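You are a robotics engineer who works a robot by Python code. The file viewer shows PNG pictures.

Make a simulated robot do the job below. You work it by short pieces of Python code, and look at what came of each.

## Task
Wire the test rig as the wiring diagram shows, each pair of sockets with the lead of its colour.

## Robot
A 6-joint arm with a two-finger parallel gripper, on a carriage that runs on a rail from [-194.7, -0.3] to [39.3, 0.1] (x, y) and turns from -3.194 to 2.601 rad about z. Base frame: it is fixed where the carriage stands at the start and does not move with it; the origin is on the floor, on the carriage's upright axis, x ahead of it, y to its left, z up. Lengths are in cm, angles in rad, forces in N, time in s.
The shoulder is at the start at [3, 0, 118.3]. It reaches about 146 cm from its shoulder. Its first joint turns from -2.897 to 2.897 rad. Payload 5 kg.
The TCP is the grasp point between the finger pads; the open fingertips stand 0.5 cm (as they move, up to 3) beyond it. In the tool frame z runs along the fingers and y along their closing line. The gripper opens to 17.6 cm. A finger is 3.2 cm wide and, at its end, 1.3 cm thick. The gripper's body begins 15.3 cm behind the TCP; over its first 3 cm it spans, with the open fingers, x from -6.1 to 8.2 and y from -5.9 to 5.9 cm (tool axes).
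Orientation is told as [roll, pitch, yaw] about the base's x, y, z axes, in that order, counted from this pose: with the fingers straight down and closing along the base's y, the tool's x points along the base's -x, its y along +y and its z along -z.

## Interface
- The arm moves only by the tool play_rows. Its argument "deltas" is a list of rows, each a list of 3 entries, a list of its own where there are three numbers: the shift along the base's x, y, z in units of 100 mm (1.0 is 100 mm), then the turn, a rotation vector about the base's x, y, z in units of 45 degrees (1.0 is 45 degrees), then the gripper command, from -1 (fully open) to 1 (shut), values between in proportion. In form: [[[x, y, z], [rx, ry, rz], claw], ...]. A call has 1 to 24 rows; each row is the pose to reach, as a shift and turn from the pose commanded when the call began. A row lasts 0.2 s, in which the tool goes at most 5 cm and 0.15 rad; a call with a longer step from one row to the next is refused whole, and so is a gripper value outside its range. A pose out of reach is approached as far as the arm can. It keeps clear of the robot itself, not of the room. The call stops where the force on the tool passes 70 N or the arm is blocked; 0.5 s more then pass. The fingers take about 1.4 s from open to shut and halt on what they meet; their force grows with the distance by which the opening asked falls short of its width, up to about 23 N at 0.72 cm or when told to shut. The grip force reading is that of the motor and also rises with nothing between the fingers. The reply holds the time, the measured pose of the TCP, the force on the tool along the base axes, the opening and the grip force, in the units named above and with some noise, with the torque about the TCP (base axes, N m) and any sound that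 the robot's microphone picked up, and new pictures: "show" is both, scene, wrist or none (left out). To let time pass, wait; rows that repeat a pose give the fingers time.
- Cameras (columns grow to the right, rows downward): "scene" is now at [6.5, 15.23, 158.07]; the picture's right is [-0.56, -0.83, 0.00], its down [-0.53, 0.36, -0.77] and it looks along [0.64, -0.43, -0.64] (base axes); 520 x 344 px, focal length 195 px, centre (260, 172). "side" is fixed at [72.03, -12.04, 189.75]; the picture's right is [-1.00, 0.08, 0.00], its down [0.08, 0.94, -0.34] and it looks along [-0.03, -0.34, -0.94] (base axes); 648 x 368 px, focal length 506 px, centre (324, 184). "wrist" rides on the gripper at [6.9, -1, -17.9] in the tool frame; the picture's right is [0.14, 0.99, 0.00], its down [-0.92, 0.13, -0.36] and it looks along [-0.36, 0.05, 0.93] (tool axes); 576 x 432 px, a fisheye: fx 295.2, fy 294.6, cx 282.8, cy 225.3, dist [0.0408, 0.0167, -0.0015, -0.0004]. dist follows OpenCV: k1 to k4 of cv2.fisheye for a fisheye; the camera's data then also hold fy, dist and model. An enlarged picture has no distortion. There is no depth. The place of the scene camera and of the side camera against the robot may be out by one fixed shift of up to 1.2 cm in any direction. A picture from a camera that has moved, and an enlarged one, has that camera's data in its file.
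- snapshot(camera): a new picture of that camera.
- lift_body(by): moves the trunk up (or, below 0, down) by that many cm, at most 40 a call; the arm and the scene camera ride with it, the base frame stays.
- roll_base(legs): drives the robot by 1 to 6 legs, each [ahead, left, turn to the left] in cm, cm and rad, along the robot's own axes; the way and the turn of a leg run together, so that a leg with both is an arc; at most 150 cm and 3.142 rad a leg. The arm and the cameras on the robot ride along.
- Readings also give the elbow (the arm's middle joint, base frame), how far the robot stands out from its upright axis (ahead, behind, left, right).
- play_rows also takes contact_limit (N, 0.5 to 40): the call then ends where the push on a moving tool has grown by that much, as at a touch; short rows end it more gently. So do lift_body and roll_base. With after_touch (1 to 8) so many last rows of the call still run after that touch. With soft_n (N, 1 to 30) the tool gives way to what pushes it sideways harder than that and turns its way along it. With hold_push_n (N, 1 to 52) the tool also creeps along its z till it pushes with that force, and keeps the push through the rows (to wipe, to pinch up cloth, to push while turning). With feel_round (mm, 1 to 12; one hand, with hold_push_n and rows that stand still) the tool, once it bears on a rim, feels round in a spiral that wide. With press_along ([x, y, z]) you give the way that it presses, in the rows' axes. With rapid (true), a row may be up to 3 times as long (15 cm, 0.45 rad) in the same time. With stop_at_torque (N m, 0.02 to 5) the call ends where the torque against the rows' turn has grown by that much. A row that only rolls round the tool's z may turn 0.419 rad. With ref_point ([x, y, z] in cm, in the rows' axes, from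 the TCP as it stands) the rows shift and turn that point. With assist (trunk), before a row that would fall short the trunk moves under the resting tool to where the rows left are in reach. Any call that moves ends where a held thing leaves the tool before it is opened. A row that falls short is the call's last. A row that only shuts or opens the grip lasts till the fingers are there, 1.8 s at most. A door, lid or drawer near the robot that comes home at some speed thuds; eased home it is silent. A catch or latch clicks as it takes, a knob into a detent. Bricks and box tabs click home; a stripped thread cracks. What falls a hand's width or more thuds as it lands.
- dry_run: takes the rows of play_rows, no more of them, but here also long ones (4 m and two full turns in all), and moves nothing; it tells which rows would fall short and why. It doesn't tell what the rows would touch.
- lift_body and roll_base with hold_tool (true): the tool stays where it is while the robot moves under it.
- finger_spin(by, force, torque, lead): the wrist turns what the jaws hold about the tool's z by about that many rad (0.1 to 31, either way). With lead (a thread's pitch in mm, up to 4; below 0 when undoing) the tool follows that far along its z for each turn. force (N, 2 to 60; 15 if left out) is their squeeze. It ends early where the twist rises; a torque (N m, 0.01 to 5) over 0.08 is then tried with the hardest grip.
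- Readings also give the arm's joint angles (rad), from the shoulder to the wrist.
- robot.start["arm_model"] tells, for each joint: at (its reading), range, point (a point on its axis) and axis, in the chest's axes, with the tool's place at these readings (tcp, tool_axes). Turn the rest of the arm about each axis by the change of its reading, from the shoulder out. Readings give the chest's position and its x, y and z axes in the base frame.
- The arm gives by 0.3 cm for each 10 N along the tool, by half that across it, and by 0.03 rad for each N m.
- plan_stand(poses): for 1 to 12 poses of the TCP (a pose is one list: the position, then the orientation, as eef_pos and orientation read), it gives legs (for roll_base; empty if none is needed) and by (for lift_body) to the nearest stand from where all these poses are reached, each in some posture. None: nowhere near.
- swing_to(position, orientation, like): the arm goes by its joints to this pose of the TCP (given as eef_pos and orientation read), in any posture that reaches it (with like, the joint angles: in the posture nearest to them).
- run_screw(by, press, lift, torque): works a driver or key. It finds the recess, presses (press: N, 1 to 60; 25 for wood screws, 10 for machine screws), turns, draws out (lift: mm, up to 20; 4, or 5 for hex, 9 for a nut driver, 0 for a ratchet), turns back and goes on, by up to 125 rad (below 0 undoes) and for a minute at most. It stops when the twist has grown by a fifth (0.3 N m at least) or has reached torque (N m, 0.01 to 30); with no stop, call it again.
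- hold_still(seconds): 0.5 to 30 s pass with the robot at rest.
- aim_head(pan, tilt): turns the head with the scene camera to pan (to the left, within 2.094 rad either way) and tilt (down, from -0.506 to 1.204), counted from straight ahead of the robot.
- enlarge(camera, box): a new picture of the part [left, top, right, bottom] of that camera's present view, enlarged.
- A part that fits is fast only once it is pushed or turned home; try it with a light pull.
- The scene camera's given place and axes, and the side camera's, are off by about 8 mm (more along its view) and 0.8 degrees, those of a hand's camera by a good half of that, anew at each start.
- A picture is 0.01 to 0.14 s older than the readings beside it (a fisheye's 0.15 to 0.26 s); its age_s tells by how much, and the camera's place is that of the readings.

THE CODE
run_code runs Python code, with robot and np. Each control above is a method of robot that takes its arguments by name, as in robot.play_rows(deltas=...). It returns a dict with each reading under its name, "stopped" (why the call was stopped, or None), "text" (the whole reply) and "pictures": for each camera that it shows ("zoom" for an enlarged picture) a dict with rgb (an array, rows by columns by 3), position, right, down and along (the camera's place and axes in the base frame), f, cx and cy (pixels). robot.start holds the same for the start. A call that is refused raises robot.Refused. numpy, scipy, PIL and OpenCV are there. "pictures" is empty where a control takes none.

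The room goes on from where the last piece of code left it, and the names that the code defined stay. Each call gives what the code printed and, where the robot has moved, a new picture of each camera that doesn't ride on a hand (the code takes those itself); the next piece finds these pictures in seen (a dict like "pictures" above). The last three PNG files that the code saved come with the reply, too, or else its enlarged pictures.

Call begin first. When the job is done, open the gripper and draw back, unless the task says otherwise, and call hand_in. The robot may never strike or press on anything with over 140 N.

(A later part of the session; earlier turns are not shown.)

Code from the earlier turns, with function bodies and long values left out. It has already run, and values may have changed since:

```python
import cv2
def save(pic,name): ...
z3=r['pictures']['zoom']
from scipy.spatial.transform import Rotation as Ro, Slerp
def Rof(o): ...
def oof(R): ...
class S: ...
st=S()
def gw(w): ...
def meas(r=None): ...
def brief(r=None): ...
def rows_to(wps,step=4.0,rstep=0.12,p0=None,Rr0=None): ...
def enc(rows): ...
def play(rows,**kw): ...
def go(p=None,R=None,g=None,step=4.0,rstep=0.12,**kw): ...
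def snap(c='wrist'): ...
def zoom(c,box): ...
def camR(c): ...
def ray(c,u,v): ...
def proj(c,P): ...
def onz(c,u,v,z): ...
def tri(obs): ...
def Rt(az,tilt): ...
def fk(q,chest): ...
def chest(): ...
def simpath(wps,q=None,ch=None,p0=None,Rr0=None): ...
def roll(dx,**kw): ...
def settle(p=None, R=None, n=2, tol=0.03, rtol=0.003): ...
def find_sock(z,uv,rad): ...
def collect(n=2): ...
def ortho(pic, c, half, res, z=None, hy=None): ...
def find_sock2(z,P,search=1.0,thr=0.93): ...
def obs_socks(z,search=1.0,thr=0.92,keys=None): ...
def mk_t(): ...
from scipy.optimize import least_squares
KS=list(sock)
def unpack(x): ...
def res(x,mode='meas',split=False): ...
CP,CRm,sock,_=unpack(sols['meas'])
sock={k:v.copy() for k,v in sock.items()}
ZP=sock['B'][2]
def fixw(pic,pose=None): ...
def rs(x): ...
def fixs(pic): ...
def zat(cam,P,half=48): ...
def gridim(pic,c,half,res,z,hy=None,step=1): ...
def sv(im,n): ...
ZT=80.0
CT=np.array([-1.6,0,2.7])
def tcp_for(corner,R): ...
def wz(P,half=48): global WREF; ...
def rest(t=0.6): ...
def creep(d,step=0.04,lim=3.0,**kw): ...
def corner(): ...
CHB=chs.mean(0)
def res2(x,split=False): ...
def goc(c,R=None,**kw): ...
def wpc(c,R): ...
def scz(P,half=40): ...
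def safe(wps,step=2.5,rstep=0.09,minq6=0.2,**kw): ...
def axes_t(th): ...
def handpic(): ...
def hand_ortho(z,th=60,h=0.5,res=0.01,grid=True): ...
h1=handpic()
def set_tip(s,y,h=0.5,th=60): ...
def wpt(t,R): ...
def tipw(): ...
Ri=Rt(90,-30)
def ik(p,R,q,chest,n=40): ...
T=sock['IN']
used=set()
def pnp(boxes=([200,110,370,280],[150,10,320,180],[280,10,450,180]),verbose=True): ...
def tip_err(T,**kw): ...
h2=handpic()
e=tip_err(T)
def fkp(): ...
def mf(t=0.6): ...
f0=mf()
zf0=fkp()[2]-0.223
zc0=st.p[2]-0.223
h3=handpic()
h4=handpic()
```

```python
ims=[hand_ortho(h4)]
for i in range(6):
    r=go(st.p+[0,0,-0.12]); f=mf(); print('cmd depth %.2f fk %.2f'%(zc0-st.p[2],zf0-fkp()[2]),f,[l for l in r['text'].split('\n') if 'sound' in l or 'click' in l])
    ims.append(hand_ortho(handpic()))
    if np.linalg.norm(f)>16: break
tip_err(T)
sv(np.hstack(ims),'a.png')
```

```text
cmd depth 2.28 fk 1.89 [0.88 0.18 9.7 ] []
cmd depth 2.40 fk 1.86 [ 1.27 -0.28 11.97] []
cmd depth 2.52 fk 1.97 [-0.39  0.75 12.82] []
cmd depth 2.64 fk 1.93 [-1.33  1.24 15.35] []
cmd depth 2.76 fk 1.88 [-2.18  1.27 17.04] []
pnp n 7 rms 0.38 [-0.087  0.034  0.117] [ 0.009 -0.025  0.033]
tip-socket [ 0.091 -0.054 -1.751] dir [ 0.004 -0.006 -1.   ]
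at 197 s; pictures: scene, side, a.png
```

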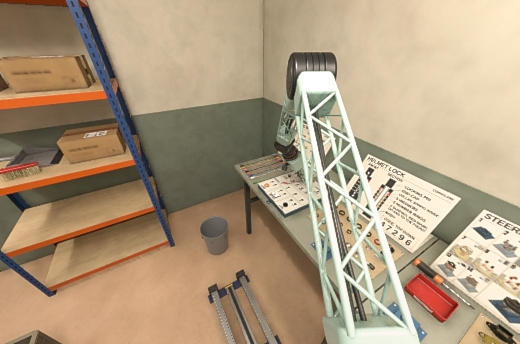

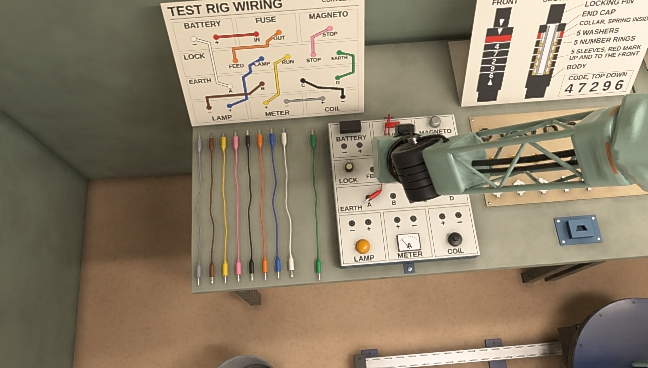

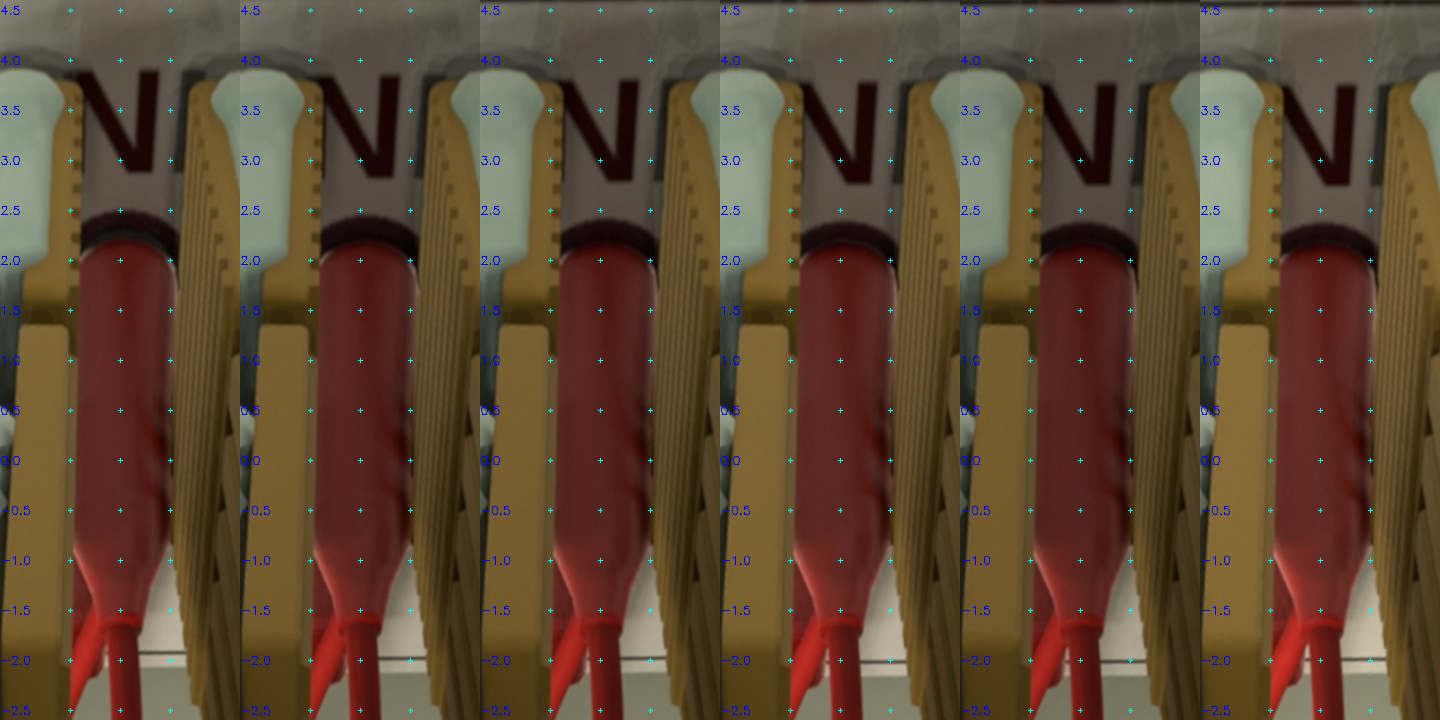

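```python
go(st.p+[0,0,0.6],step=0.2); print(mf())
for i in range(5):
    go(st.p+[0,0,0.12]); f=mf(); print('cmd depth %.2f fk %.2f'%(zc0-st.p[2],zf0-fkp()[2]),f)
    if f[2]<-2.5: break
a=hand_ortho(handpic())
go(st.p+[0,0,-0.15]); print(mf())
go(g=gw(1.8)); b=hand_ortho(handpic())
go(st.p-st.R[:,2]*4,step=0.7); go(st.p+[0,3,6],step=1.5); rest(); brief()
used.add('IN')
sv(np.hstack([a,b]),'a.png'); save(snap(),'b.png'); save(wz(T+[0,0,1.5]),'c.png')
```

```text
[ 2.94 -0.61  6.11]
cmd depth 2.04 fk 1.73 [ 3.45 -0.18  4.02]
cmd depth 1.92 fk 1.87 [ 0.64 -0.49  2.31]
cmd depth 1.80 fk 1.80 [1.36 1.1  0.56]
cmd depth 1.68 fk 1.65 [ 2.01  0.15 -2.37]
cmd depth 1.56 fk 1.64 [ 1.13  0.84 -4.51]
[ 0.04  0.83 -0.52]
t 208.3 p [54.21, -52.14, 96.49] o [-0.004, -0.527, -1.571] F [0.9, 0.6, 0.0] w 1.79 gf 0.1 q [0.419, 0.852, 0.0, 1.576, -0.841, 0.665, 1.815] stop None
at 208 s; pictures: scene, side, a.png, b.png, c.png
```

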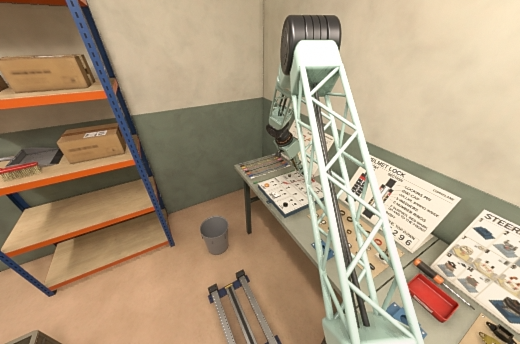

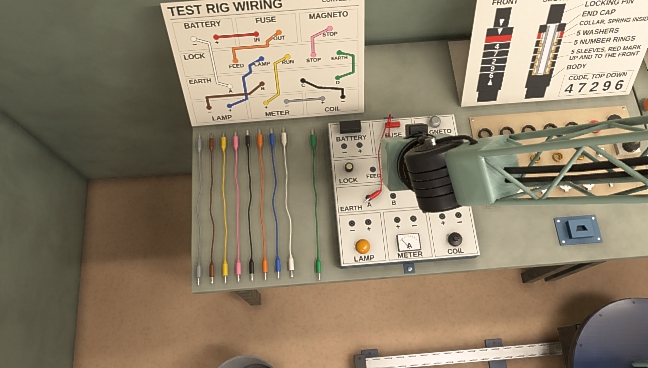

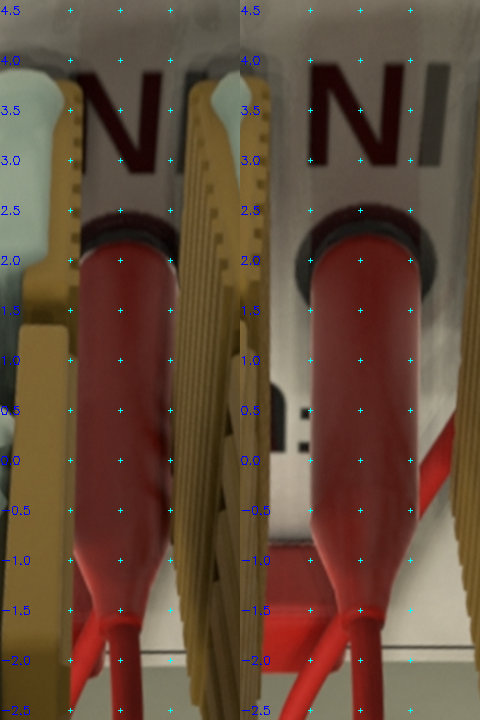

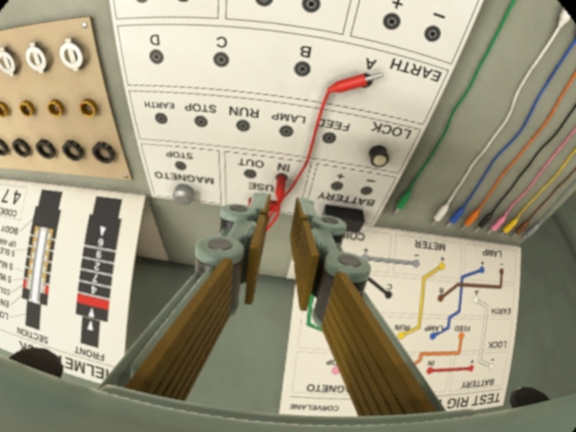

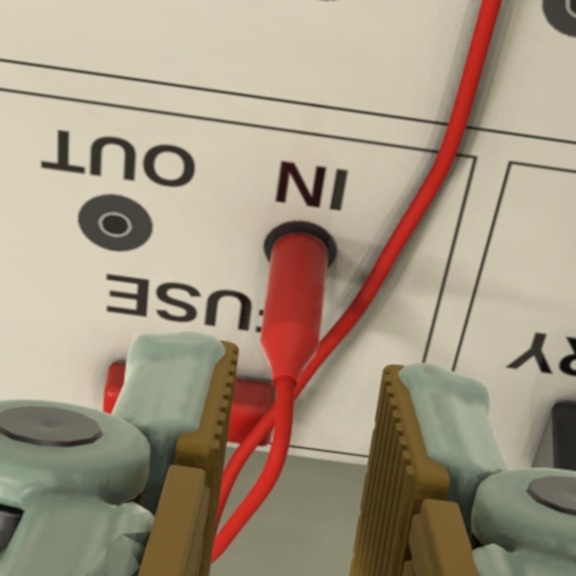

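```python
from scipy.ndimage import map_coordinates
LP,LB,LC=1.6,4.05,5.05
def unit(v): return v/np.linalg.norm(v)
def sil(c,tip,d,barrel=True):
    C=c['position']; P=[];Q=[]
    def limb(s,r):
        cc=tip-s*d; n=unit(np.cross(d,cc-C))
        for sg in(1,-1): P.append(cc+sg*r*n); Q.append(cc+sg*(r+0.05)*n)
    for s in np.linspace(0.55,1.0,4): limb(s,0.2)
    if barrel:
        for s in np.linspace(1.8,3.85,8): limb(s,0.55)
    for f in np.linspace(0.3,0.85,5): limb(LB+f*(LC-LB),0.55-f*0.33)
    cc=tip-LP*d; v=unit(cc-C); n=unit(np.cross(d,v)); w=unit(-(v-(v@d)*d))*(1 if v@d>0 else -1); dd=unit(d-(d@v)*v)
    for a in np.linspace(-0.9,0.9,9):
        q=cc+0.54*(np.cos(a)*w+np.sin(a)*n); P.append(q)
        t=-np.sin(a)*w+np.cos(a)*n; m=unit(np.cross(t,v)); m*=np.sign(m@dd); Q.append(q+0.05*m)
    cc=tip-0.15*d
    for a in(-0.5,0,0.5):
        m=np.cos(a)*dd+np.sin(a)*n; P.append(cc+0.15*m); Q.append(cc+0.2*m)
    p=proj(c,np.array(P)); q=proj(c,np.array(Q)); n=q-p; sc=np.linalg.norm(n,axis=1,keepdims=True)
    return p,n/sc,np.median(sc)/0.05
def prep(c,sg=1.0):
    return cv2.GaussianBlur(np.sqrt(np.asarray(c['rgb']).astype(np.float32)),(0,0),sg)
def edges(img,p,n,rng):
    t=np.arange(-rng,rng+0.01,0.5); pts=p[:,None,:]+t[None,:,None]*n[:,None,:]
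    v=np.stack([map_coordinates(img[...,k],[pts[...,1],pts[...,0]],order=1,mode='nearest') for k in range(3)],-1)
    g=np.linalg.norm(np.gradient(v,axis=1),axis=2)*np.exp(-0.5*(t/rng)**2)[None]
    j=g.argmax(1); return p+t[j][:,None]*n,g.max(1)
def fit_plug(cams,fun,x0,sig,ranges=(0.3,0.2,0.12,0.08),barrel=True):
    x=np.array(x0,float); x0=x.copy(); imgs=[prep(c) for c in cams]
    for rg in ranges:
        E=[]
        for c,im in zip(cams,imgs):
            p,n,sc=sil(c,*fun(x),barrel); e,g=edges(im,p,n,max(rg*sc,2)); E.append((e,n,np.clip(g/0.25,0.15,1),sc))
        def rs(y):
            o=[]
            for c,(e,n,wt,sc) in zip(cams,E): o.append(((sil(c,*fun(y),barrel)[0]-e)*n).sum(1)*wt/sc/0.02)
            return np.r_[np.concatenate(o),(y-x0)/np.array(sig)]
        so=least_squares(rs,x,loss='cauchy',f_scale=max(1.5,rg/0.05)); x=so.x
    return x,float(np.median(np.abs(so.fun[:-len(x)]))*0.02)
def dirv(az,el=0): return np.array([np.cos(az)*np.cos(el),np.sin(az)*np.cos(el),np.sin(el)])
def overlay(c,tip,d,barrel=True,crop=True):
    im=np.asarray(c['rgb']).astype(np.uint8).copy(); p,n,sc=sil(c,tip,d,barrel)
    for q in p: cv2.circle(im,(int(round(q[0])),int(round(q[1]))),1,(0,255,255),-1)
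    if crop:
        m=(p.min(0)+p.max(0))/2; h=int(4*sc); im=cv2.resize(cv2.getRectSubPix(im,(2*h,2*h),(float(m[0]),float(m[1]))),(360,360))
    return im
def coarse(c,fun,grid):
    img=prep(c,1.5); best=None
    for x in grid:
        p,n,sc=sil(c,*fun(x)); k=0.06*sc
        a=np.stack([map_coordinates(img[...,j],[(p+k*n)[:,1],(p+k*n)[:,0]],order=1,mode='nearest')-map_coordinates(img[...,j],[(p-k*n)[:,1],(p-k*n)[:,0]],order=1,mode='nearest') for j in range(3)],-1)
        s=np.sqrt(np.linalg.norm(a,axis=1)).mean()
        if best is None or s>best[0]: best=(s,x)
    return best[1]
def fit_lying(c,tip,az,zs,search=0.4,daz=8):
    fun=lambda x:(np.array([x[0],x[1],zs+0.55]),dirv(x[2]))
    gs=np.arange(-search,search+0.01,0.1); grid=[]
    for da in np.radians(np.arange(-daz,daz+0.1,4)):
        m=np.array(tip[:2])-2.8*dirv(az)[:2]+2.8*dirv(az+da)[:2]
        grid+=[np.array([m[0]+a,m[1]+b,az+da]) for a in gs for b in gs]
    x=coarse(c,fun,grid); x,e=fit_plug([c],fun,x,[1,1,0.3],(0.15,0.1,0.08))
    return fun(x)[0],x[2],e
pose=pnp(([200,30,400,230],[130,30,300,200]))
wn=fixw(snap(),pose); t0=onz(wn,383,74,ZP+.55); r0=onz(wn,329,89,ZP+.55); az=np.arctan2(*(t0-r0)[1::-1]); print(t0,np.linalg.norm(t0-r0),np.degrees(az))
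z=fixw(zoom('wrist',[306,34,402,130]),pose)
tp,az,e=fit_lying(z,t0,az,ZP); print(tp,np.degrees(az),e)
sv(overlay(z,tp,dirv(az)),'a.png')
def hand_fun(x):
    d,u=axes_t(st.th+np.degrees(x[2])); d0,u0=axes_t(st.th); d=unit(d+np.array([0,x[3],0]))
    piv=CT+x[4]*u0-0.25*d0+np.array([0,x[1],0]); return piv+(x[0]+0.25)*d,d
for h in (h1,h2):
    x,e=fit_plug([h],hand_fun,[3.4,0.05,0,0,0.5],[0.3,0.1,0.03,0.03,0.03],barrel=False); print(x,e,hand_fun(x)[0],st.tip)
sv(overlay(h,*hand_fun(x),False),'b.png')
```

```text
pnp n 12 rms 0.19 [-0.058  0.082  0.013] [-0.963 -2.321  2.171]
[ 61.052 -45.022  84.235] 4.80049786676697 30.01422617609204
[ 61.165 -45.139  84.235] 29.691780558934624 0.018122450608113187
[ 3.268  0.047 -0.034  0.002  0.501] 0.006495713744180896 [0.57  0.054 5.218] [0.548 0.08  5.42 ]
[ 3.306  0.046 -0.014 -0.027  0.5  ] 0.008787844572648798 [ 0.528 -0.05   5.287] [0.548 0.08  5.42 ]
at 208 s; pictures: a.png, b.png
```

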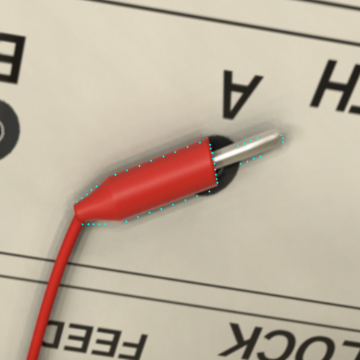

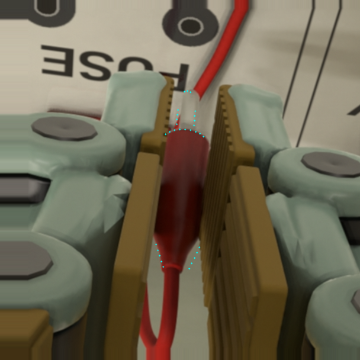

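```python
def axis_ortho(c,tip,d,res=0.01,s0=-0.6,s1=6.2,hw=1.0):
    v=unit(tip-2.5*d-c['position']); n=unit(np.cross(d,v))
    s=np.arange(s0,s1,res); y=np.arange(-hw,hw,res); Sg,Y=np.meshgrid(s,y)
    uv=proj(c,tip-Sg[...,None]*d+Y[...,None]*n).astype(np.float32)
    im=cv2.remap(np.asarray(c['rgb']).astype(np.uint8),uv[...,0],uv[...,1],cv2.INTER_CUBIC)
    for a in np.arange(0,6.1,0.5):
        u=int(round((a-s0)/res)); cv2.putText(im,'%.1f'%a,(u-10,12),0,0.4,(0,0,255),1)
        for b in(-0.55,0,0.55): cv2.drawMarker(im,(u,int(round((b+hw)/res))),(0,255,255),cv2.MARKER_CROSS,5,1)
    print('view angle',np.degrees(np.arccos(v@d)))
    return im
a=axis_ortho(z,tp,dirv(az)); zs2=zat('side',tp-2*dirv(az)); b=axis_ortho(zs2,tp,dirv(az))
sv(cv2.resize(np.vstack([a,b]),None,fx=1.4,fy=1.4),'a.png')
```

```text
view angle 89.65212869537712
view angle 104.69757722135117
at 208 s; pictures: a.png
```

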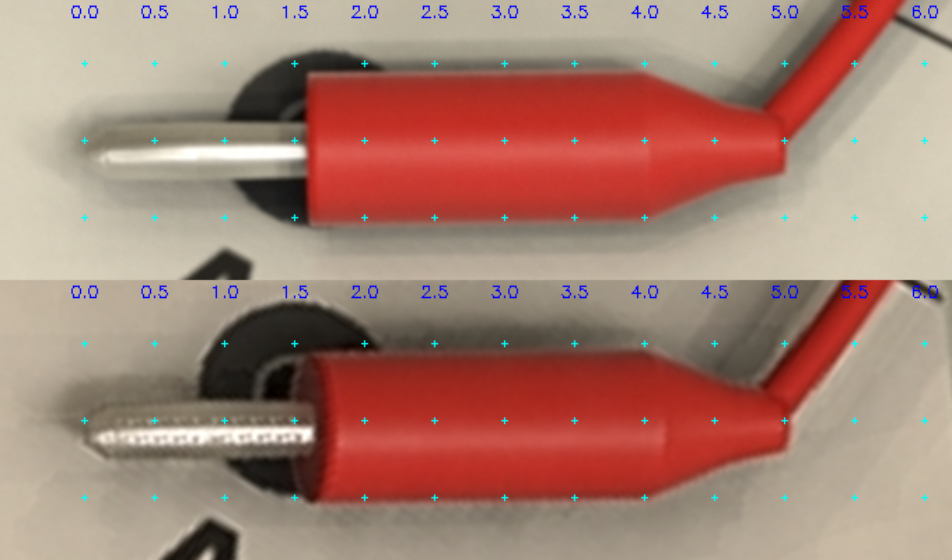

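```python
def prof(s): return np.interp(s,[1.6,4.03,4.55,5.0],[0.535,0.535,0.31,0.22])
def sil(c,tip,d,barrel=True):
    C=c['position']; v=unit(tip-2.5*d-C); n=unit(np.cross(d,v)); dd=unit(d-(d@v)*v); w=unit(-(v-(v@d)*d))*(1 if v@d>0 else -1)
    ss=np.r_[np.linspace(0.45,1.0,4),np.linspace(1.8,3.85,8) if barrel else [],[4.3,4.45,4.65,4.8]]
    rr=np.where(ss<1.6,np.interp(ss,[0.2,0.8],[0.175,0.2]),prof(ss))
    cc=tip-ss[:,None]*d
    P=[cc+rr[:,None]*n,cc-rr[:,None]*n]; N=[np.tile(n,(len(ss),1)),np.tile(-n,(len(ss),1))]
    a=np.array([-1.1,-0.9,-0.7,-0.5,-0.25,0,0.25,0.5,0.7,0.9,1.1])[:,None]
    P.append(tip-1.6*d+0.53*(np.cos(a)*w+np.sin(a)*n)); t=-np.sin(a)*w+np.cos(a)*n; m=np.cross(t,v); m/=np.linalg.norm(m,axis=1,keepdims=True); N.append(m*np.sign(m@dd)[:,None])
    a=np.array([-0.6,0,0.6])[:,None]; m=np.cos(a)*dd+np.sin(a)*n; P.append(tip-0.16*d+0.14*m); N.append(m)
    P=np.vstack(P);N=np.vstack(N)
    p=proj(c,P); q=proj(c,P+0.05*N); n=q-p; sc=np.linalg.norm(n,axis=1,keepdims=True)
    return p,n/sc,np.median(sc)/0.05
tp,az,e=fit_lying(z,t0,az,ZP); print(tp,np.degrees(az),e); ims=[overlay(z,tp,dirv(az))]
tp2,az2,e=fit_lying(zs2,t0,az,ZP); print(tp2,np.degrees(az2),e); ims.append(overlay(zs2,tp2,dirv(az2)))
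for h in (h1,h2):
    x,e=fit_plug([h],hand_fun,[3.4,0.05,0,0,0.5],[0.3,0.1,0.02,0.02,0.02],barrel=False); print(x,e,hand_fun(x)[0],st.tip); ims.append(overlay(h,*hand_fun(x),False))
sv(np.hstack(ims),'a.png')
def grasp_corner(tp,az,zs,back=3.4): 
    c=tp-back*dirv(az); c[2]=zs; return c
for th in (60,55):
    Rg=Rt(np.degrees(az),th); c=grasp_corner(tp,az,ZP)
    print(th,simpath([wpc(c+[0,0,12],Rt(60,0))[:2],wpc(c+[0,0,8],Rg)[:2],wpc(c,Rg)[:2]]), c-Rg[:,2]*36)
```

```text
[ 61.17  -45.152  84.235] 28.815699270573734 0.01230865876764557
[ 60.968 -45.169  84.235] 30.451847695916225 0.02191312472686596
[ 3.263 -0.005 -0.047  0.021  0.499] 0.005441323533026655 [0.603 0.069 5.19 ] [0.548 0.08  5.42 ]
[ 3.288 -0.002 -0.049 -0.004  0.499] 0.009679541948022022 [ 0.624 -0.018  5.208] [0.548 0.08  5.42 ]
60 {'q': array([0.833, 1.094, 0.   , 1.63 , 1.549, 1.002, 0.487]), 'margin': array([2.03 , 0.965, 0.906, 1.313, 1.002, 1.244]), 'minq6': np.float64(0.6826160585456598), 'err': np.float64(0.0005647212565330111), 'dq': np.float64(0.11400098512800028)} [ 30.874 -61.818 101.685]
55 {'q': array([0.812, 1.063, 0.   , 1.63 , 1.493, 0.919, 0.555]), 'margin': array([2.051, 0.996, 0.913, 1.369, 1.052, 1.244]), 'minq6': np.float64(0.6826160585456598), 'err': np.float64(0.0005634918423176713), 'dq': np.float64(0.11466339311423857)} [ 32.353 -61.005 104.334]
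at 208 s; pictures: a.png
```

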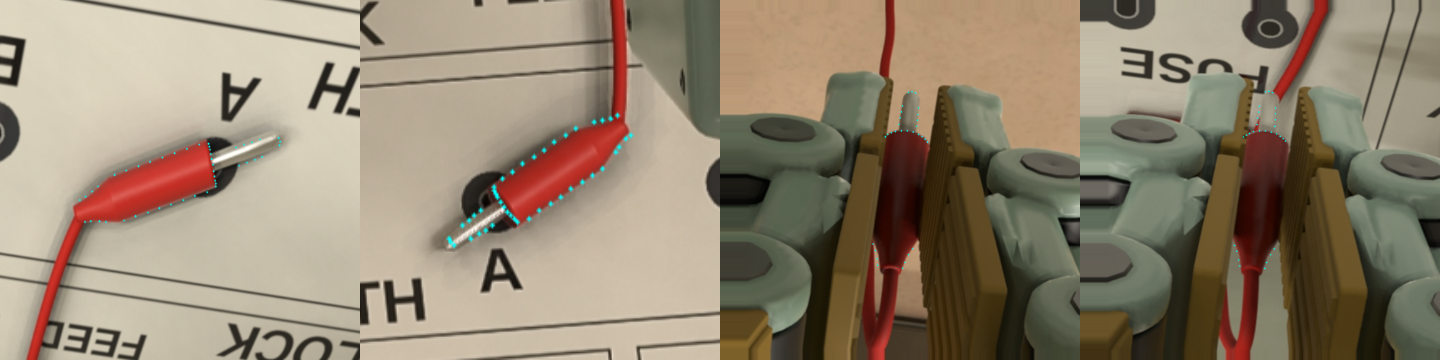

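```python
H0=0.56
def hand_fun(x):
    d,u=axes_t(st.th+np.degrees(x[2])); d0,u0=axes_t(st.th); d=unit(d+np.array([0,x[3],0]))
    piv=CT+x[4]*u0-0.25*d0+np.array([0,x[1],0]); return piv+(x[0]+0.25)*d,d
def inhand(s0=3.35,openf=False,h=None):
    h=h or handpic()
    if openf:
        grid=[np.array([s,y,0,a,H0]) for s in np.arange(s0-0.6,s0+0.61,0.08) for y in np.arange(-0.4,0.41,0.08) for a in(-0.06,0,0.06)]
        x=coarse(h,hand_fun,grid); x,e=fit_plug([h],hand_fun,x,[0.3,0.3,0.002,0.1,0.003],(0.12,0.08))
    else:
        grid=[np.array([s,0.02,0,0,H0]) for s in np.arange(s0-0.6,s0+0.61,0.04)]
        x=coarse(h,hand_fun,grid); x,e=fit_plug([h],hand_fun,x,[0.3,0.015,0.004,0.005,0.003],(0.12,0.08),barrel=False)
    return x,e,h
def touch_down(zs):
    dz=corner()[2]-zs
    if dz>1.4: go(st.p+[0,0,-(dz-1.3)],step=0.6); dz=1.3
    r=creep([0,0,-(dz-0.35)],0.12,3.5)
    if not r['stopped']: r=creep([0,0,-0.8],0.04,2.5)
    print('touch',bool(r['stopped']),'corner above surface %.2f'%(corner()[2]-zs))
    return corner()[2]-zs
def quiet_play(rows,**kw): return play(rows,**kw)
def pick(tp,az,zs,th=60,w=1.7,back=3.35,lift=2.5):
    st.th=th; Rg=Rt(np.degrees(az),th); c=grasp_corner(np.array(tp,float),az,zs,back)
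    safe([(tcp_for(c+[0,0,2.2],Rg),Rg,gw(w))],1.0); rest()
    z=wz(tp-2.5*dirv(az)); tp,az,e=fit_lying(z,tp,az,zs); ims=[overlay(z,tp,dirv(az))]; print('lying',tp,np.degrees(az),'e %.3f'%e)
    Rg=Rt(np.degrees(az),th); c=grasp_corner(tp,az,zs,back); st.pick=(tp,az,zs)
    dp=tcp_for(c+[0,0,2.2],Rg)-meas()[0]; dp[2]=0
    go(st.p+dp,Rg,step=0.4); 
    hz=touch_down(zs)
    x,e,h=inhand(back,True); print('open fit',x,'e %.3f'%e); ims.append(overlay(h,*hand_fun(x)))
    if abs(hz)>0.3 or e>0.035:
        sv(np.hstack(ims),'a.png'); raise Exception('check the pick')
    if abs(x[0]-back)>0.13 or abs(x[1])>0.22:
        go(st.p+[0,0,0.25]); go(st.p+(x[0]-back)*dirv(az)+x[1]*Rg[:,1],step=0.2); creep([0,0,-0.6],0.04,2.5)
        x,e,h=inhand(back,True); print('open fit',x,'e %.3f'%e)
    go(st.p+[0,0,0.05]); go(g=1.0); rest(0.5)
    go(st.p+[0,0,lift],step=0.5); rest(0.5)
    x,e,h=inhand(x[0]); print('held',x,'e %.3f'%e,'w',st.r['gripper_width'],'gf',st.r['grasp_force']); ims.append(overlay(h,*hand_fun(x),False))
    st.hx=x; st.tip=hand_fun(x)[0]; st.h0=h; sv(np.hstack(ims),'a.png')
x,e,_=inhand(3.35,False,h1); print(x,e,hand_fun(x)[0])
Rg=Rt(np.degrees(az),60); c=grasp_corner(tp,az,ZP)
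safe([wpc(c+[0,0,13],Rt(60,0)),wpc(c+[0,0,8],Rg)]); brief()
pick(tp,az,ZP)
save(snap(),'b.png')
```

```text
[ 3.267  0.012 -0.002  0.015  0.56 ] 0.007034953624438788 [0.524 0.066 5.245]
t 213.0 p [57.01, -47.65, 94.51] o [0.001, 1.046, -2.64] F [0.0, 1.1, -0.4] w 1.79 gf 0.1 q [0.829, 0.988, 0.0, 1.658, 1.503, 1.004, 0.579] stop None
lying [ 61.047 -45.065  84.235] 30.435412607158966 e 0.009
STOPPED: stopped in row 13: the force on the tool changed by as much as was asked; the commanded pose now lies on the row's line, as far along as the tool got
touch True corner above surface 0.02
open fit [ 3.366 -0.034 -0.     0.002  0.56 ] e 0.014
held [ 3.416  0.01  -0.002  0.006  0.56 ] e 0.011 w 1.01 gf 20.6
at 225 s; pictures: scene, side, a.png, b.png
```

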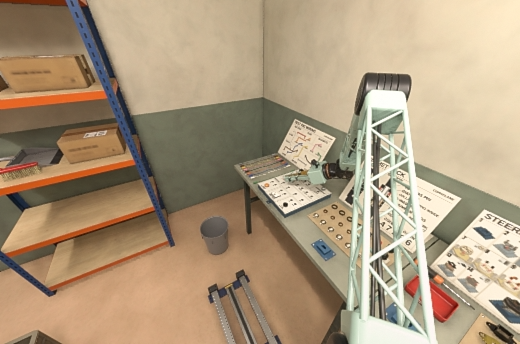

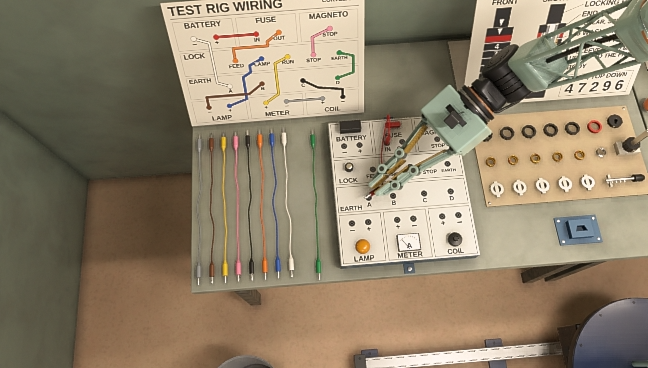

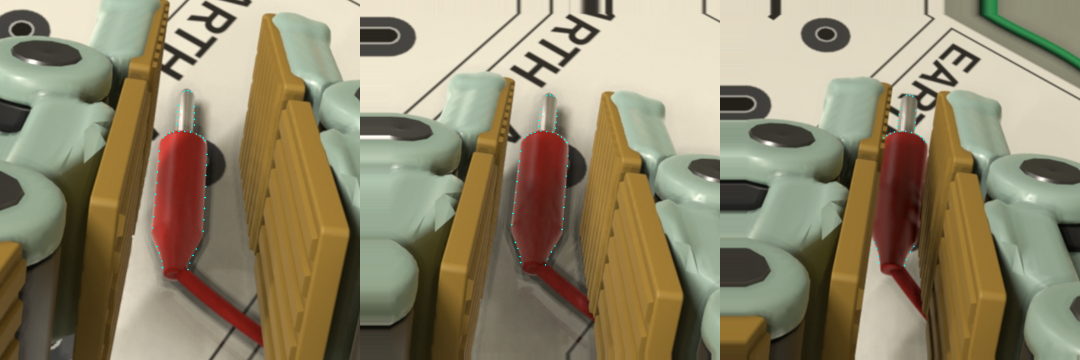

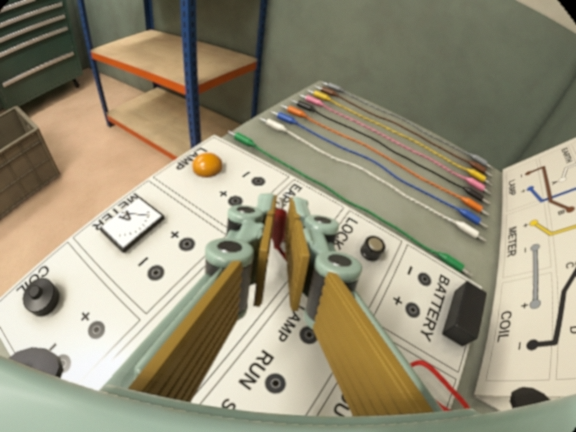

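```python
T=sock['BAT+']; t=tipw()
wps=[wpt(t+[-1,-2,6],st.R),wpt([58,-54,ZP+11],Rt(60,15)),wpt([58,-60,ZP+12],Ri),wpt([59.5,-63,ZP+8],Ri),wpt(T+[0,0,2.5],Ri)]
safe(wps,1.5); rest(1); brief()
save(snap(),'a.png'); save(wz(T),'b.png')
```

```text
t 234.4 p [60.59, -57.03, 91.14] o [0.001, -0.53, -1.572] F [-0.2, 0.4, 0.2] w 1.01 gf 21.6 q [0.44, 1.002, 0.0, 1.346, -0.777, 0.709, 1.712] stop None
at 234 s; pictures: scene, side, a.png, b.png
```

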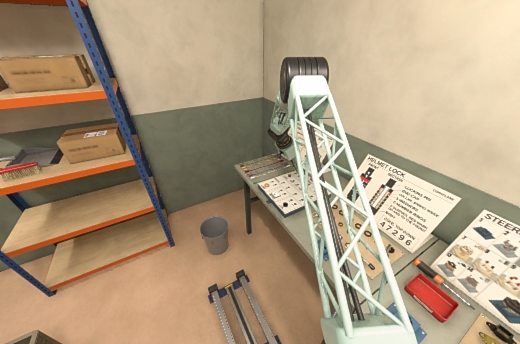

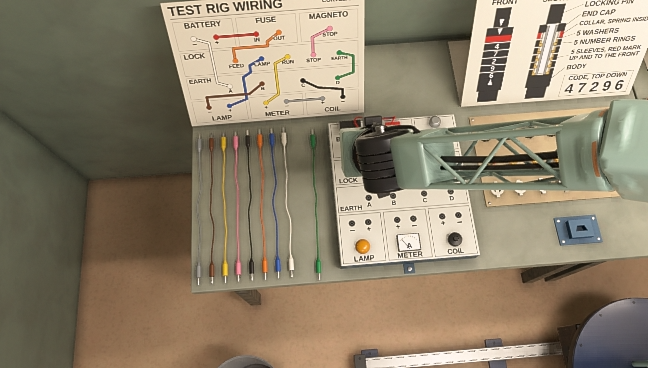

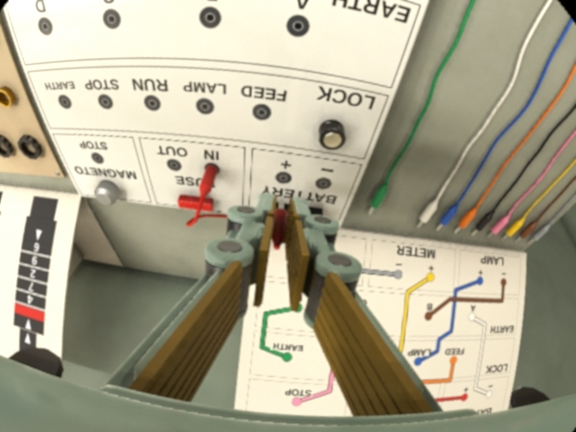

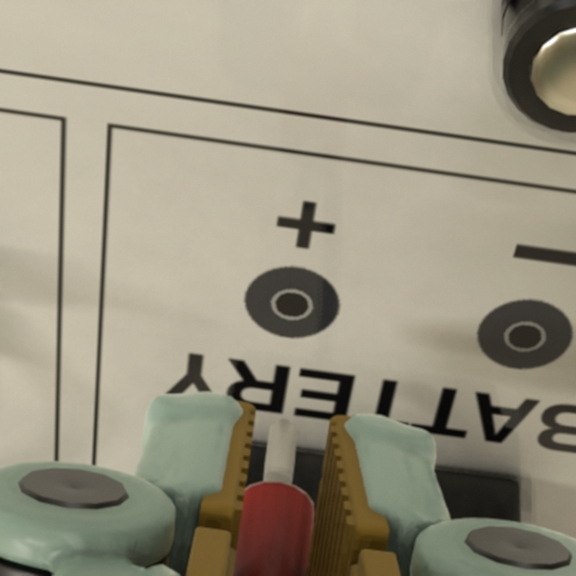

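```python
def play(rows,quiet=True,**kw):
    i=0
    while i<len(rows):
        ch=rows[i:i+24]; k=len(ch)
        for j,(p,R,g) in enumerate(ch):
            if np.linalg.norm(Ro.from_matrix(R@st.R.T).as_rotvec())>2.8: k=j;break
        ch=ch[:k]; i+=k
        r=robot.play_rows(deltas=enc(ch),**kw); st.r=r; st.g=ch[-1][2]
        pm,Rm=meas(r)
        for l in r['text'].split('\n'):
            if any(a in l.lower() for a in('sound','thud','click','heard','crack')): print('SOUND',l)
        if r['stopped']:
            st.p,st.R=pm,(st.R if kw.get('contact_limit') and np.allclose(ch[-1][1],st.R) else Rm)
            if not kw.get('contact_limit'): raise Exception('STOPPED '+r['text'])
            return r
        if 'out of reach' in r['text'] or np.linalg.norm(pm-ch[-1][0])>1.6:
            st.p,st.R=pm,Rm; raise Exception('OFF TARGET '+r['text'])
        st.p,st.R=ch[-1][0].copy(),ch[-1][1].copy()
    return r
def terr(T,**kw):
    p,R=pnp(verbose=False,**kw); return p+R@st.tip-T
def align(name):
    T=sock[name]
    x,e,h=inhand(st.hx[0]); print('held',x,'e %.3f'%e); st.ims=[overlay(h,*hand_fun(x),False)]
    if e>0.03 or abs(x[0]-st.hx[0])>0.15:
        sv(np.hstack(st.ims),'a.png'); raise Exception('plug moved in the hand?')
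    st.tip=hand_fun(x)[0]; st.tip[1]=0.035
    for hz in(0.6,0.3,0.25,0.25):
        e=terr(T)
        if e[2]<0.45 and np.hypot(*e[:2])<0.05: break
        go(st.p-e+[0,0,hz],step=0.4); rest(0.5)
    else: e=terr(T)
    print('aligned',e); return e
def push(name,e,fmax=14):
    T=sock[name]; z0=fkp()[2]-e[2]
    r=creep([0,0,-(e[2]+0.75)],0.06,3.5); dep=z0-fkp()[2]; print('entered %.2f'%dep,'stopped' if r['stopped'] else '')
    if r['stopped'] and dep<0.4:
        save(wz(T),'b.png'); go(st.p+[0,0,0.5]); raise Exception('missed the hole')
    f=mf(0.5); log=[]
    for i in range(16):
        lat=np.clip(f[:2]*0.02,-0.05,0.05)*(np.abs(f[:2])>0.8)
        go(st.p+[lat[0],lat[1],-0.2 if f[2]<9 else -0.13]); f=mf(0.5); log.append('%.2f:%.0f'%(z0-fkp()[2],f[2]))
        if f[2]>fmax or np.hypot(*f[:2])>8: break
    print(' '.join(log),f); e=terr(T); print('pressed',e)
    st.ims.append(cv2.resize(hand_ortho(handpic(),st.th),(120,360))); return e,f
def release(name,f,w=1.8,back=4.0):
    go(st.p+[0,0,f[2]*0.042],step=0.2); go(g=gw(w)); st.ims.append(cv2.resize(hand_ortho(handpic(),st.th),(120,360)))
    used.add(name)
    hv=st.R[:,0].copy(); hv[2]=0; hv=unit(hv)
    go(st.p-st.R[:,2]*back,step=0.7); go(st.p+2*hv+[0,0,6],step=1.5); rest(0.5)
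    st.ims.append(cv2.resize(np.asarray(wz(sock[name]+[0,0,1.5])['rgb']).astype(np.uint8),(360,360))); sv(np.hstack(st.ims),'a.png')
def insert(name,**kw):
    e=align(name); e,f=push(name,e)
    if e[2]>-1.5 or f[2]<12:
        sv(np.hstack(st.ims),'a.png'); raise Exception('not seated')
    release(name,f,**kw)
insert('BAT+'); save(snap(),'b.png')
```

```text
held [ 3.439  0.011 -0.001  0.005  0.56 ] e 0.011
aligned [-0.057  0.007  0.275]
entered 0.49 stopped
SOUND heard: snap
0.65:1 0.81:2 0.86:4 0.89:6 1.02:8 1.46:6 1.40:7 1.57:12 1.55:14 [-1.1   0.48 14.33]
pressed [ 0.034  0.046 -1.573]
at 258 s; pictures: scene, side, a.png, b.png
```

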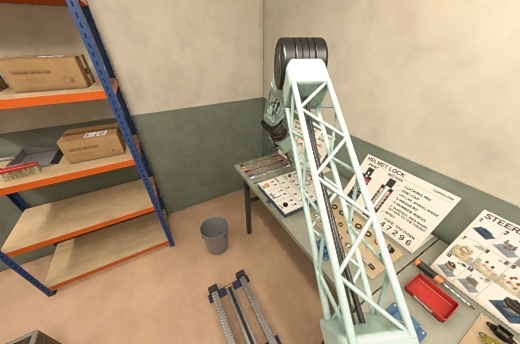

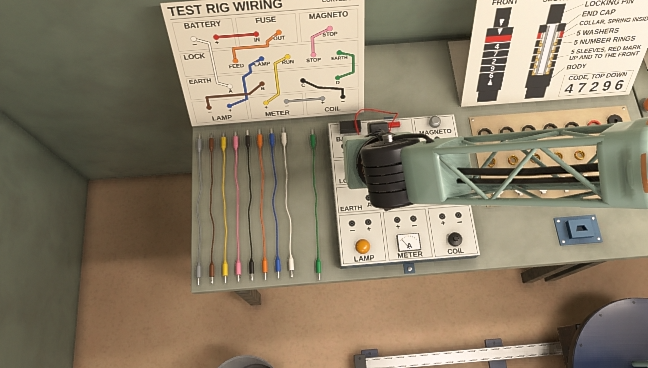

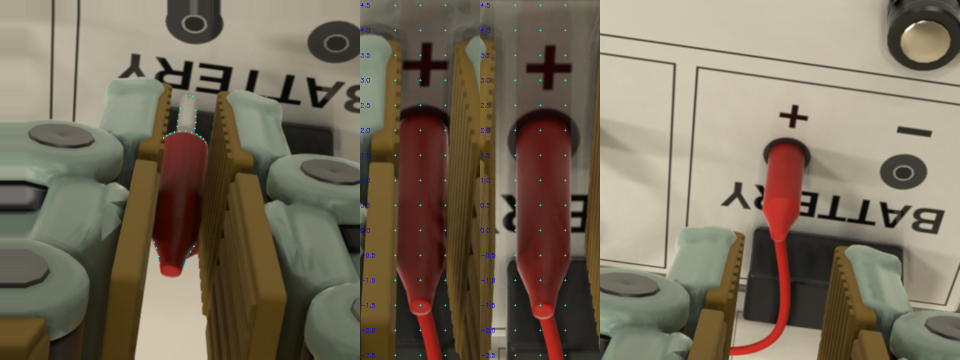

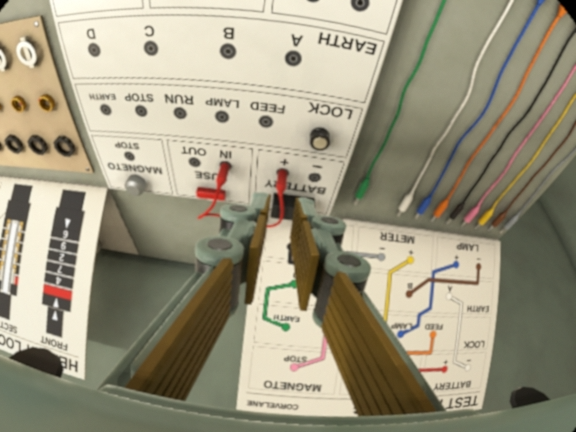

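```python
safe([(np.array([52,-42,108.]),Rt(90,-10),st.g),(np.array([50,-38,108.]),Rt(180,0),st.g),(np.array([50,-36,106.]),Rt(270,30),gw(1.7))])
rest()
far={}; ims=[]
za=zat('side',[91,-63,80.5]); zb=zat('side',[78,-63,80.5])
for nm,uv in dict(grey=(197,24),brown=(221,23),yellow=(246,22),pink=(271,20),black=(297,18),orange=(322,17),blue=(348,15),white=(374,14),green=(434,18)).items():
    t0=onz(fixs(z3),*uv,ZT+.55); z=za if t0[0]>85 else zb
    tp,az,e=fit_lying(z,t0,-np.pi/2,ZT,0.4,4); far[nm]=(tp,az); print(nm,t0,tp,np.degrees(az).round(1),round(e,3)); ims.append(cv2.resize(overlay(z,tp,dirv(az)),(180,180)))
sv(np.hstack(ims),'a.png'); save(zat('side',[54,-62,86],60),'b.png')
```

```text
grey [ 98.281 -67.244  80.55 ] [ 98.365 -66.657  80.55 ] -89.9 0.005
brown [ 95.534 -67.148  80.55 ] [ 95.428 -66.701  80.55 ] -93.8 0.017
yellow [ 92.67  -67.042  80.55 ] [ 92.587 -66.679  80.55 ] -89.8 0.002
pink [ 89.803 -67.064  80.55 ] [ 89.698 -66.674  80.55 ] -89.9 0.002
black [ 86.818 -67.076  80.55 ] [ 86.803 -66.665  80.55 ] -89.6 0.019
orange [ 83.949 -66.97   80.55 ] [ 83.918 -66.68   80.55 ] -89.7 0.003
blue [ 80.958 -66.983  80.55 ] [ 81.024 -66.68   80.55 ] -89.7 0.005
white [ 77.97  -66.867  80.55 ] [ 78.128 -66.683  80.55 ] -89.7 0.004
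green [ 71.126 -65.8    80.55 ] [ 71.174 -65.612  80.55 ] -91.5 0.018
at 268 s; pictures: scene, side, a.png, b.png
```

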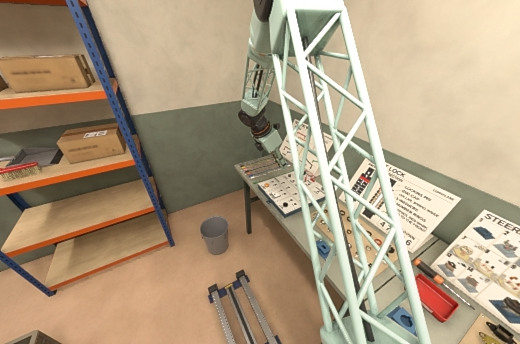

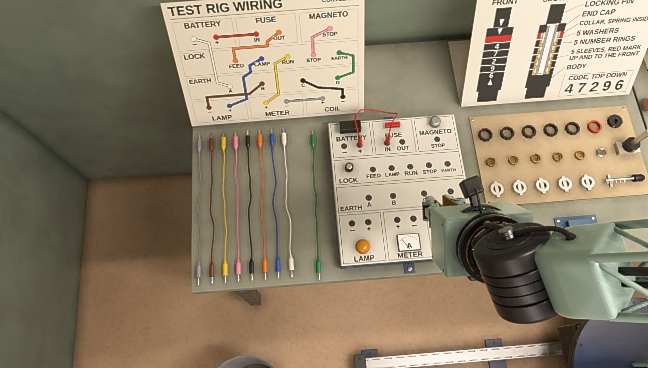

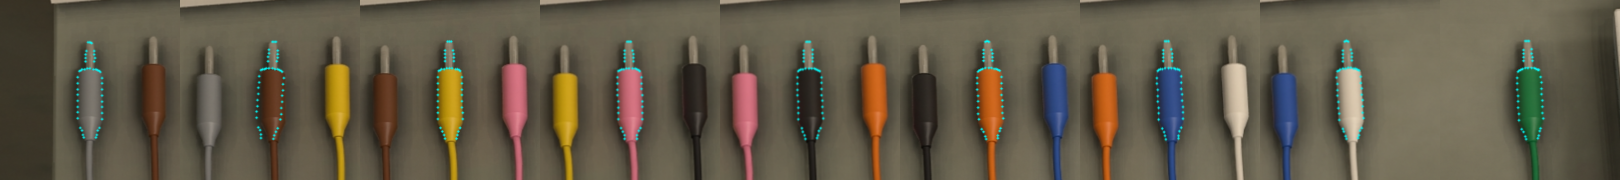

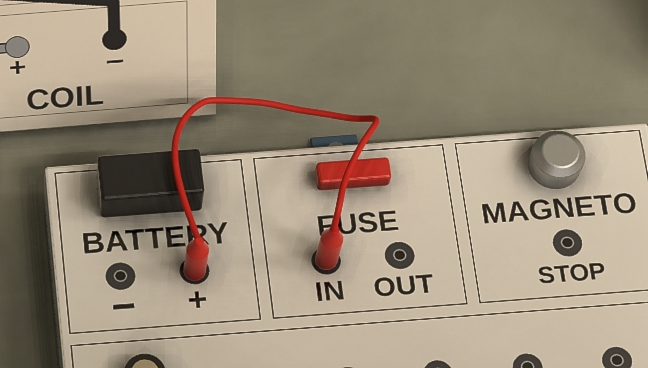

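```python
far['brown']=(np.array([95.48,-66.67,80.55]),-np.pi/2)
def base_to(x,**kw):
    dx=x-st.r['robot x, y, heading'][0]
    if abs(dx)>1: roll(dx,**kw)
def take(nm):
    tp=far[nm][0]; x=tp[0]; az=-np.pi/2
    base_to(max(-27,x-97))
    Rg=Rt(270,60); c=grasp_corner(tp,az,ZT)
    safe([(tcp_for([x,-48,103],Rt(270,45)),Rt(270,45),gw(1.65)),(tcp_for(c+[0,3,8],Rg),Rg,gw(1.65))],3.5)
    pick(tp,az,ZT,w=1.65)
def hoist():
    x=corner()[0]; Rg=st.R
    safe([wpc([x,-59,90],Rg),wpc([x,-52,99],Rg),wpc([x,-45,106],Rg),wpc([x,-42,113],Rt(270,45)),wpc([x-3,-42,119],Rt(270,25))],2.0)
take('pink'); hoist(); brief(); save(snap(),'b.png')
```

```text
base [-7.06, -0.42, -0.005] [-7.01, -0.05, 118.42] None
lying [ 89.822 -66.559  80.55 ] -89.91790221867099 e 0.012
touch True corner above surface 0.07
open fit [ 3.373 -0.044 -0.    -0.003  0.56 ] e 0.011
held [ 3.349  0.019 -0.002 -0.002  0.56 ] e 0.013 w 1.01 gf 22.3
t 292.0 p [86.82, -42.16, 122.29] o [-0.006, 0.434, 1.572] F [-0.6, -0.6, -0.4] w 1.01 gf 22.4 q [0.298, 0.771, 0.0, 1.098, -0.45, 1.169, -1.717] stop None
at 292 s; pictures: scene, side, a.png, b.png
```

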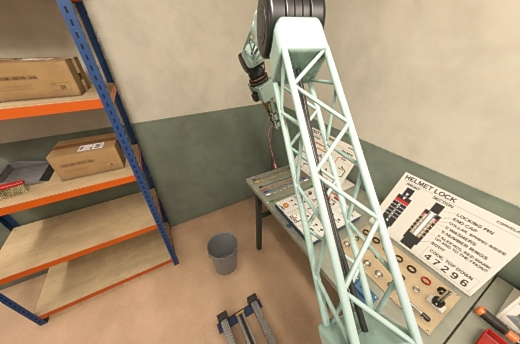

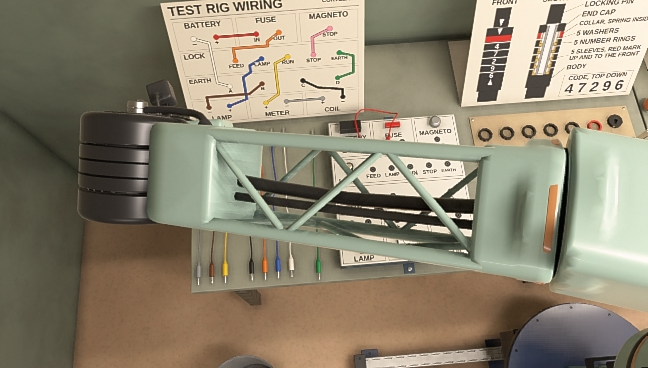

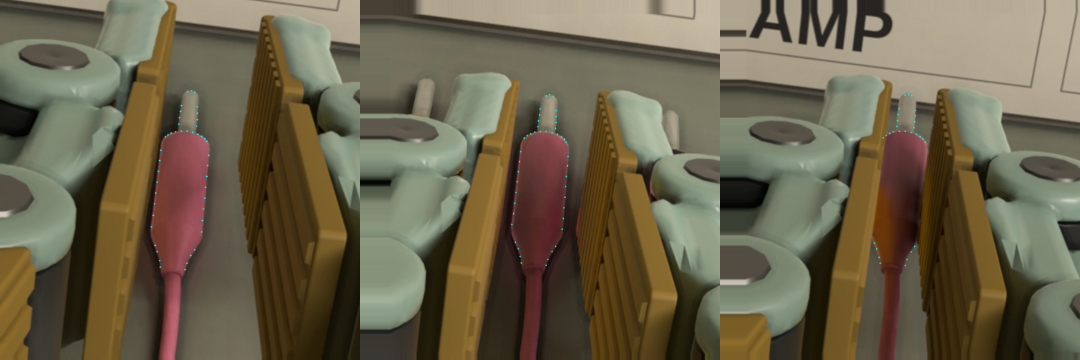

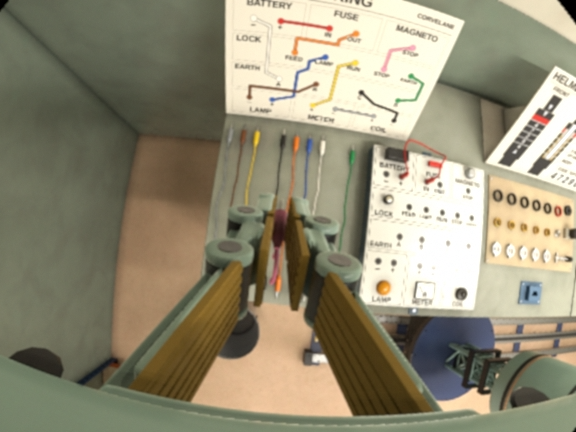

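```python
def to_ins(xy,z=113):
    base_to(-27)
    x=min(tipw()[0],56)
    safe([wpt([x,-42,117],Rt(270,0)),wpt([x-2,-42,116],Rt(255,-18)),wpt([x-2,-42,115],Rt(225,-18)),wpt([x-2,-42,115],Rt(180,-15)),wpt([x-2,-42,115],Rt(135,-20)),wpt([x-2,-43,114],Ri),wpt([xy[0],xy[1],z],Ri)],1.8,0.08)
T=sock['MSTOP']
to_ins([T[0],T[1]+3],109.5); rest(6); brief()
w=snap(); save(w,'a.png'); save(wz(T+[0,0,3]),'b.png'); save(scz(T+[0,0,5],29),'c.png')
```

```text
base [-27.3, 0.14, -0.002] [-27.16, 0.1, 118.51] None
t 317.2 p [42.22, -53.88, 114.45] o [-0.005, -0.526, -1.568] F [0.2, -0.4, 0.5] w 1.01 gf 22.4 q [0.511, 0.553, 0.0, 1.745, -0.737, 0.71, 1.595] stop None
at 317 s; pictures: scene, side, a.png, b.png, c.png
```

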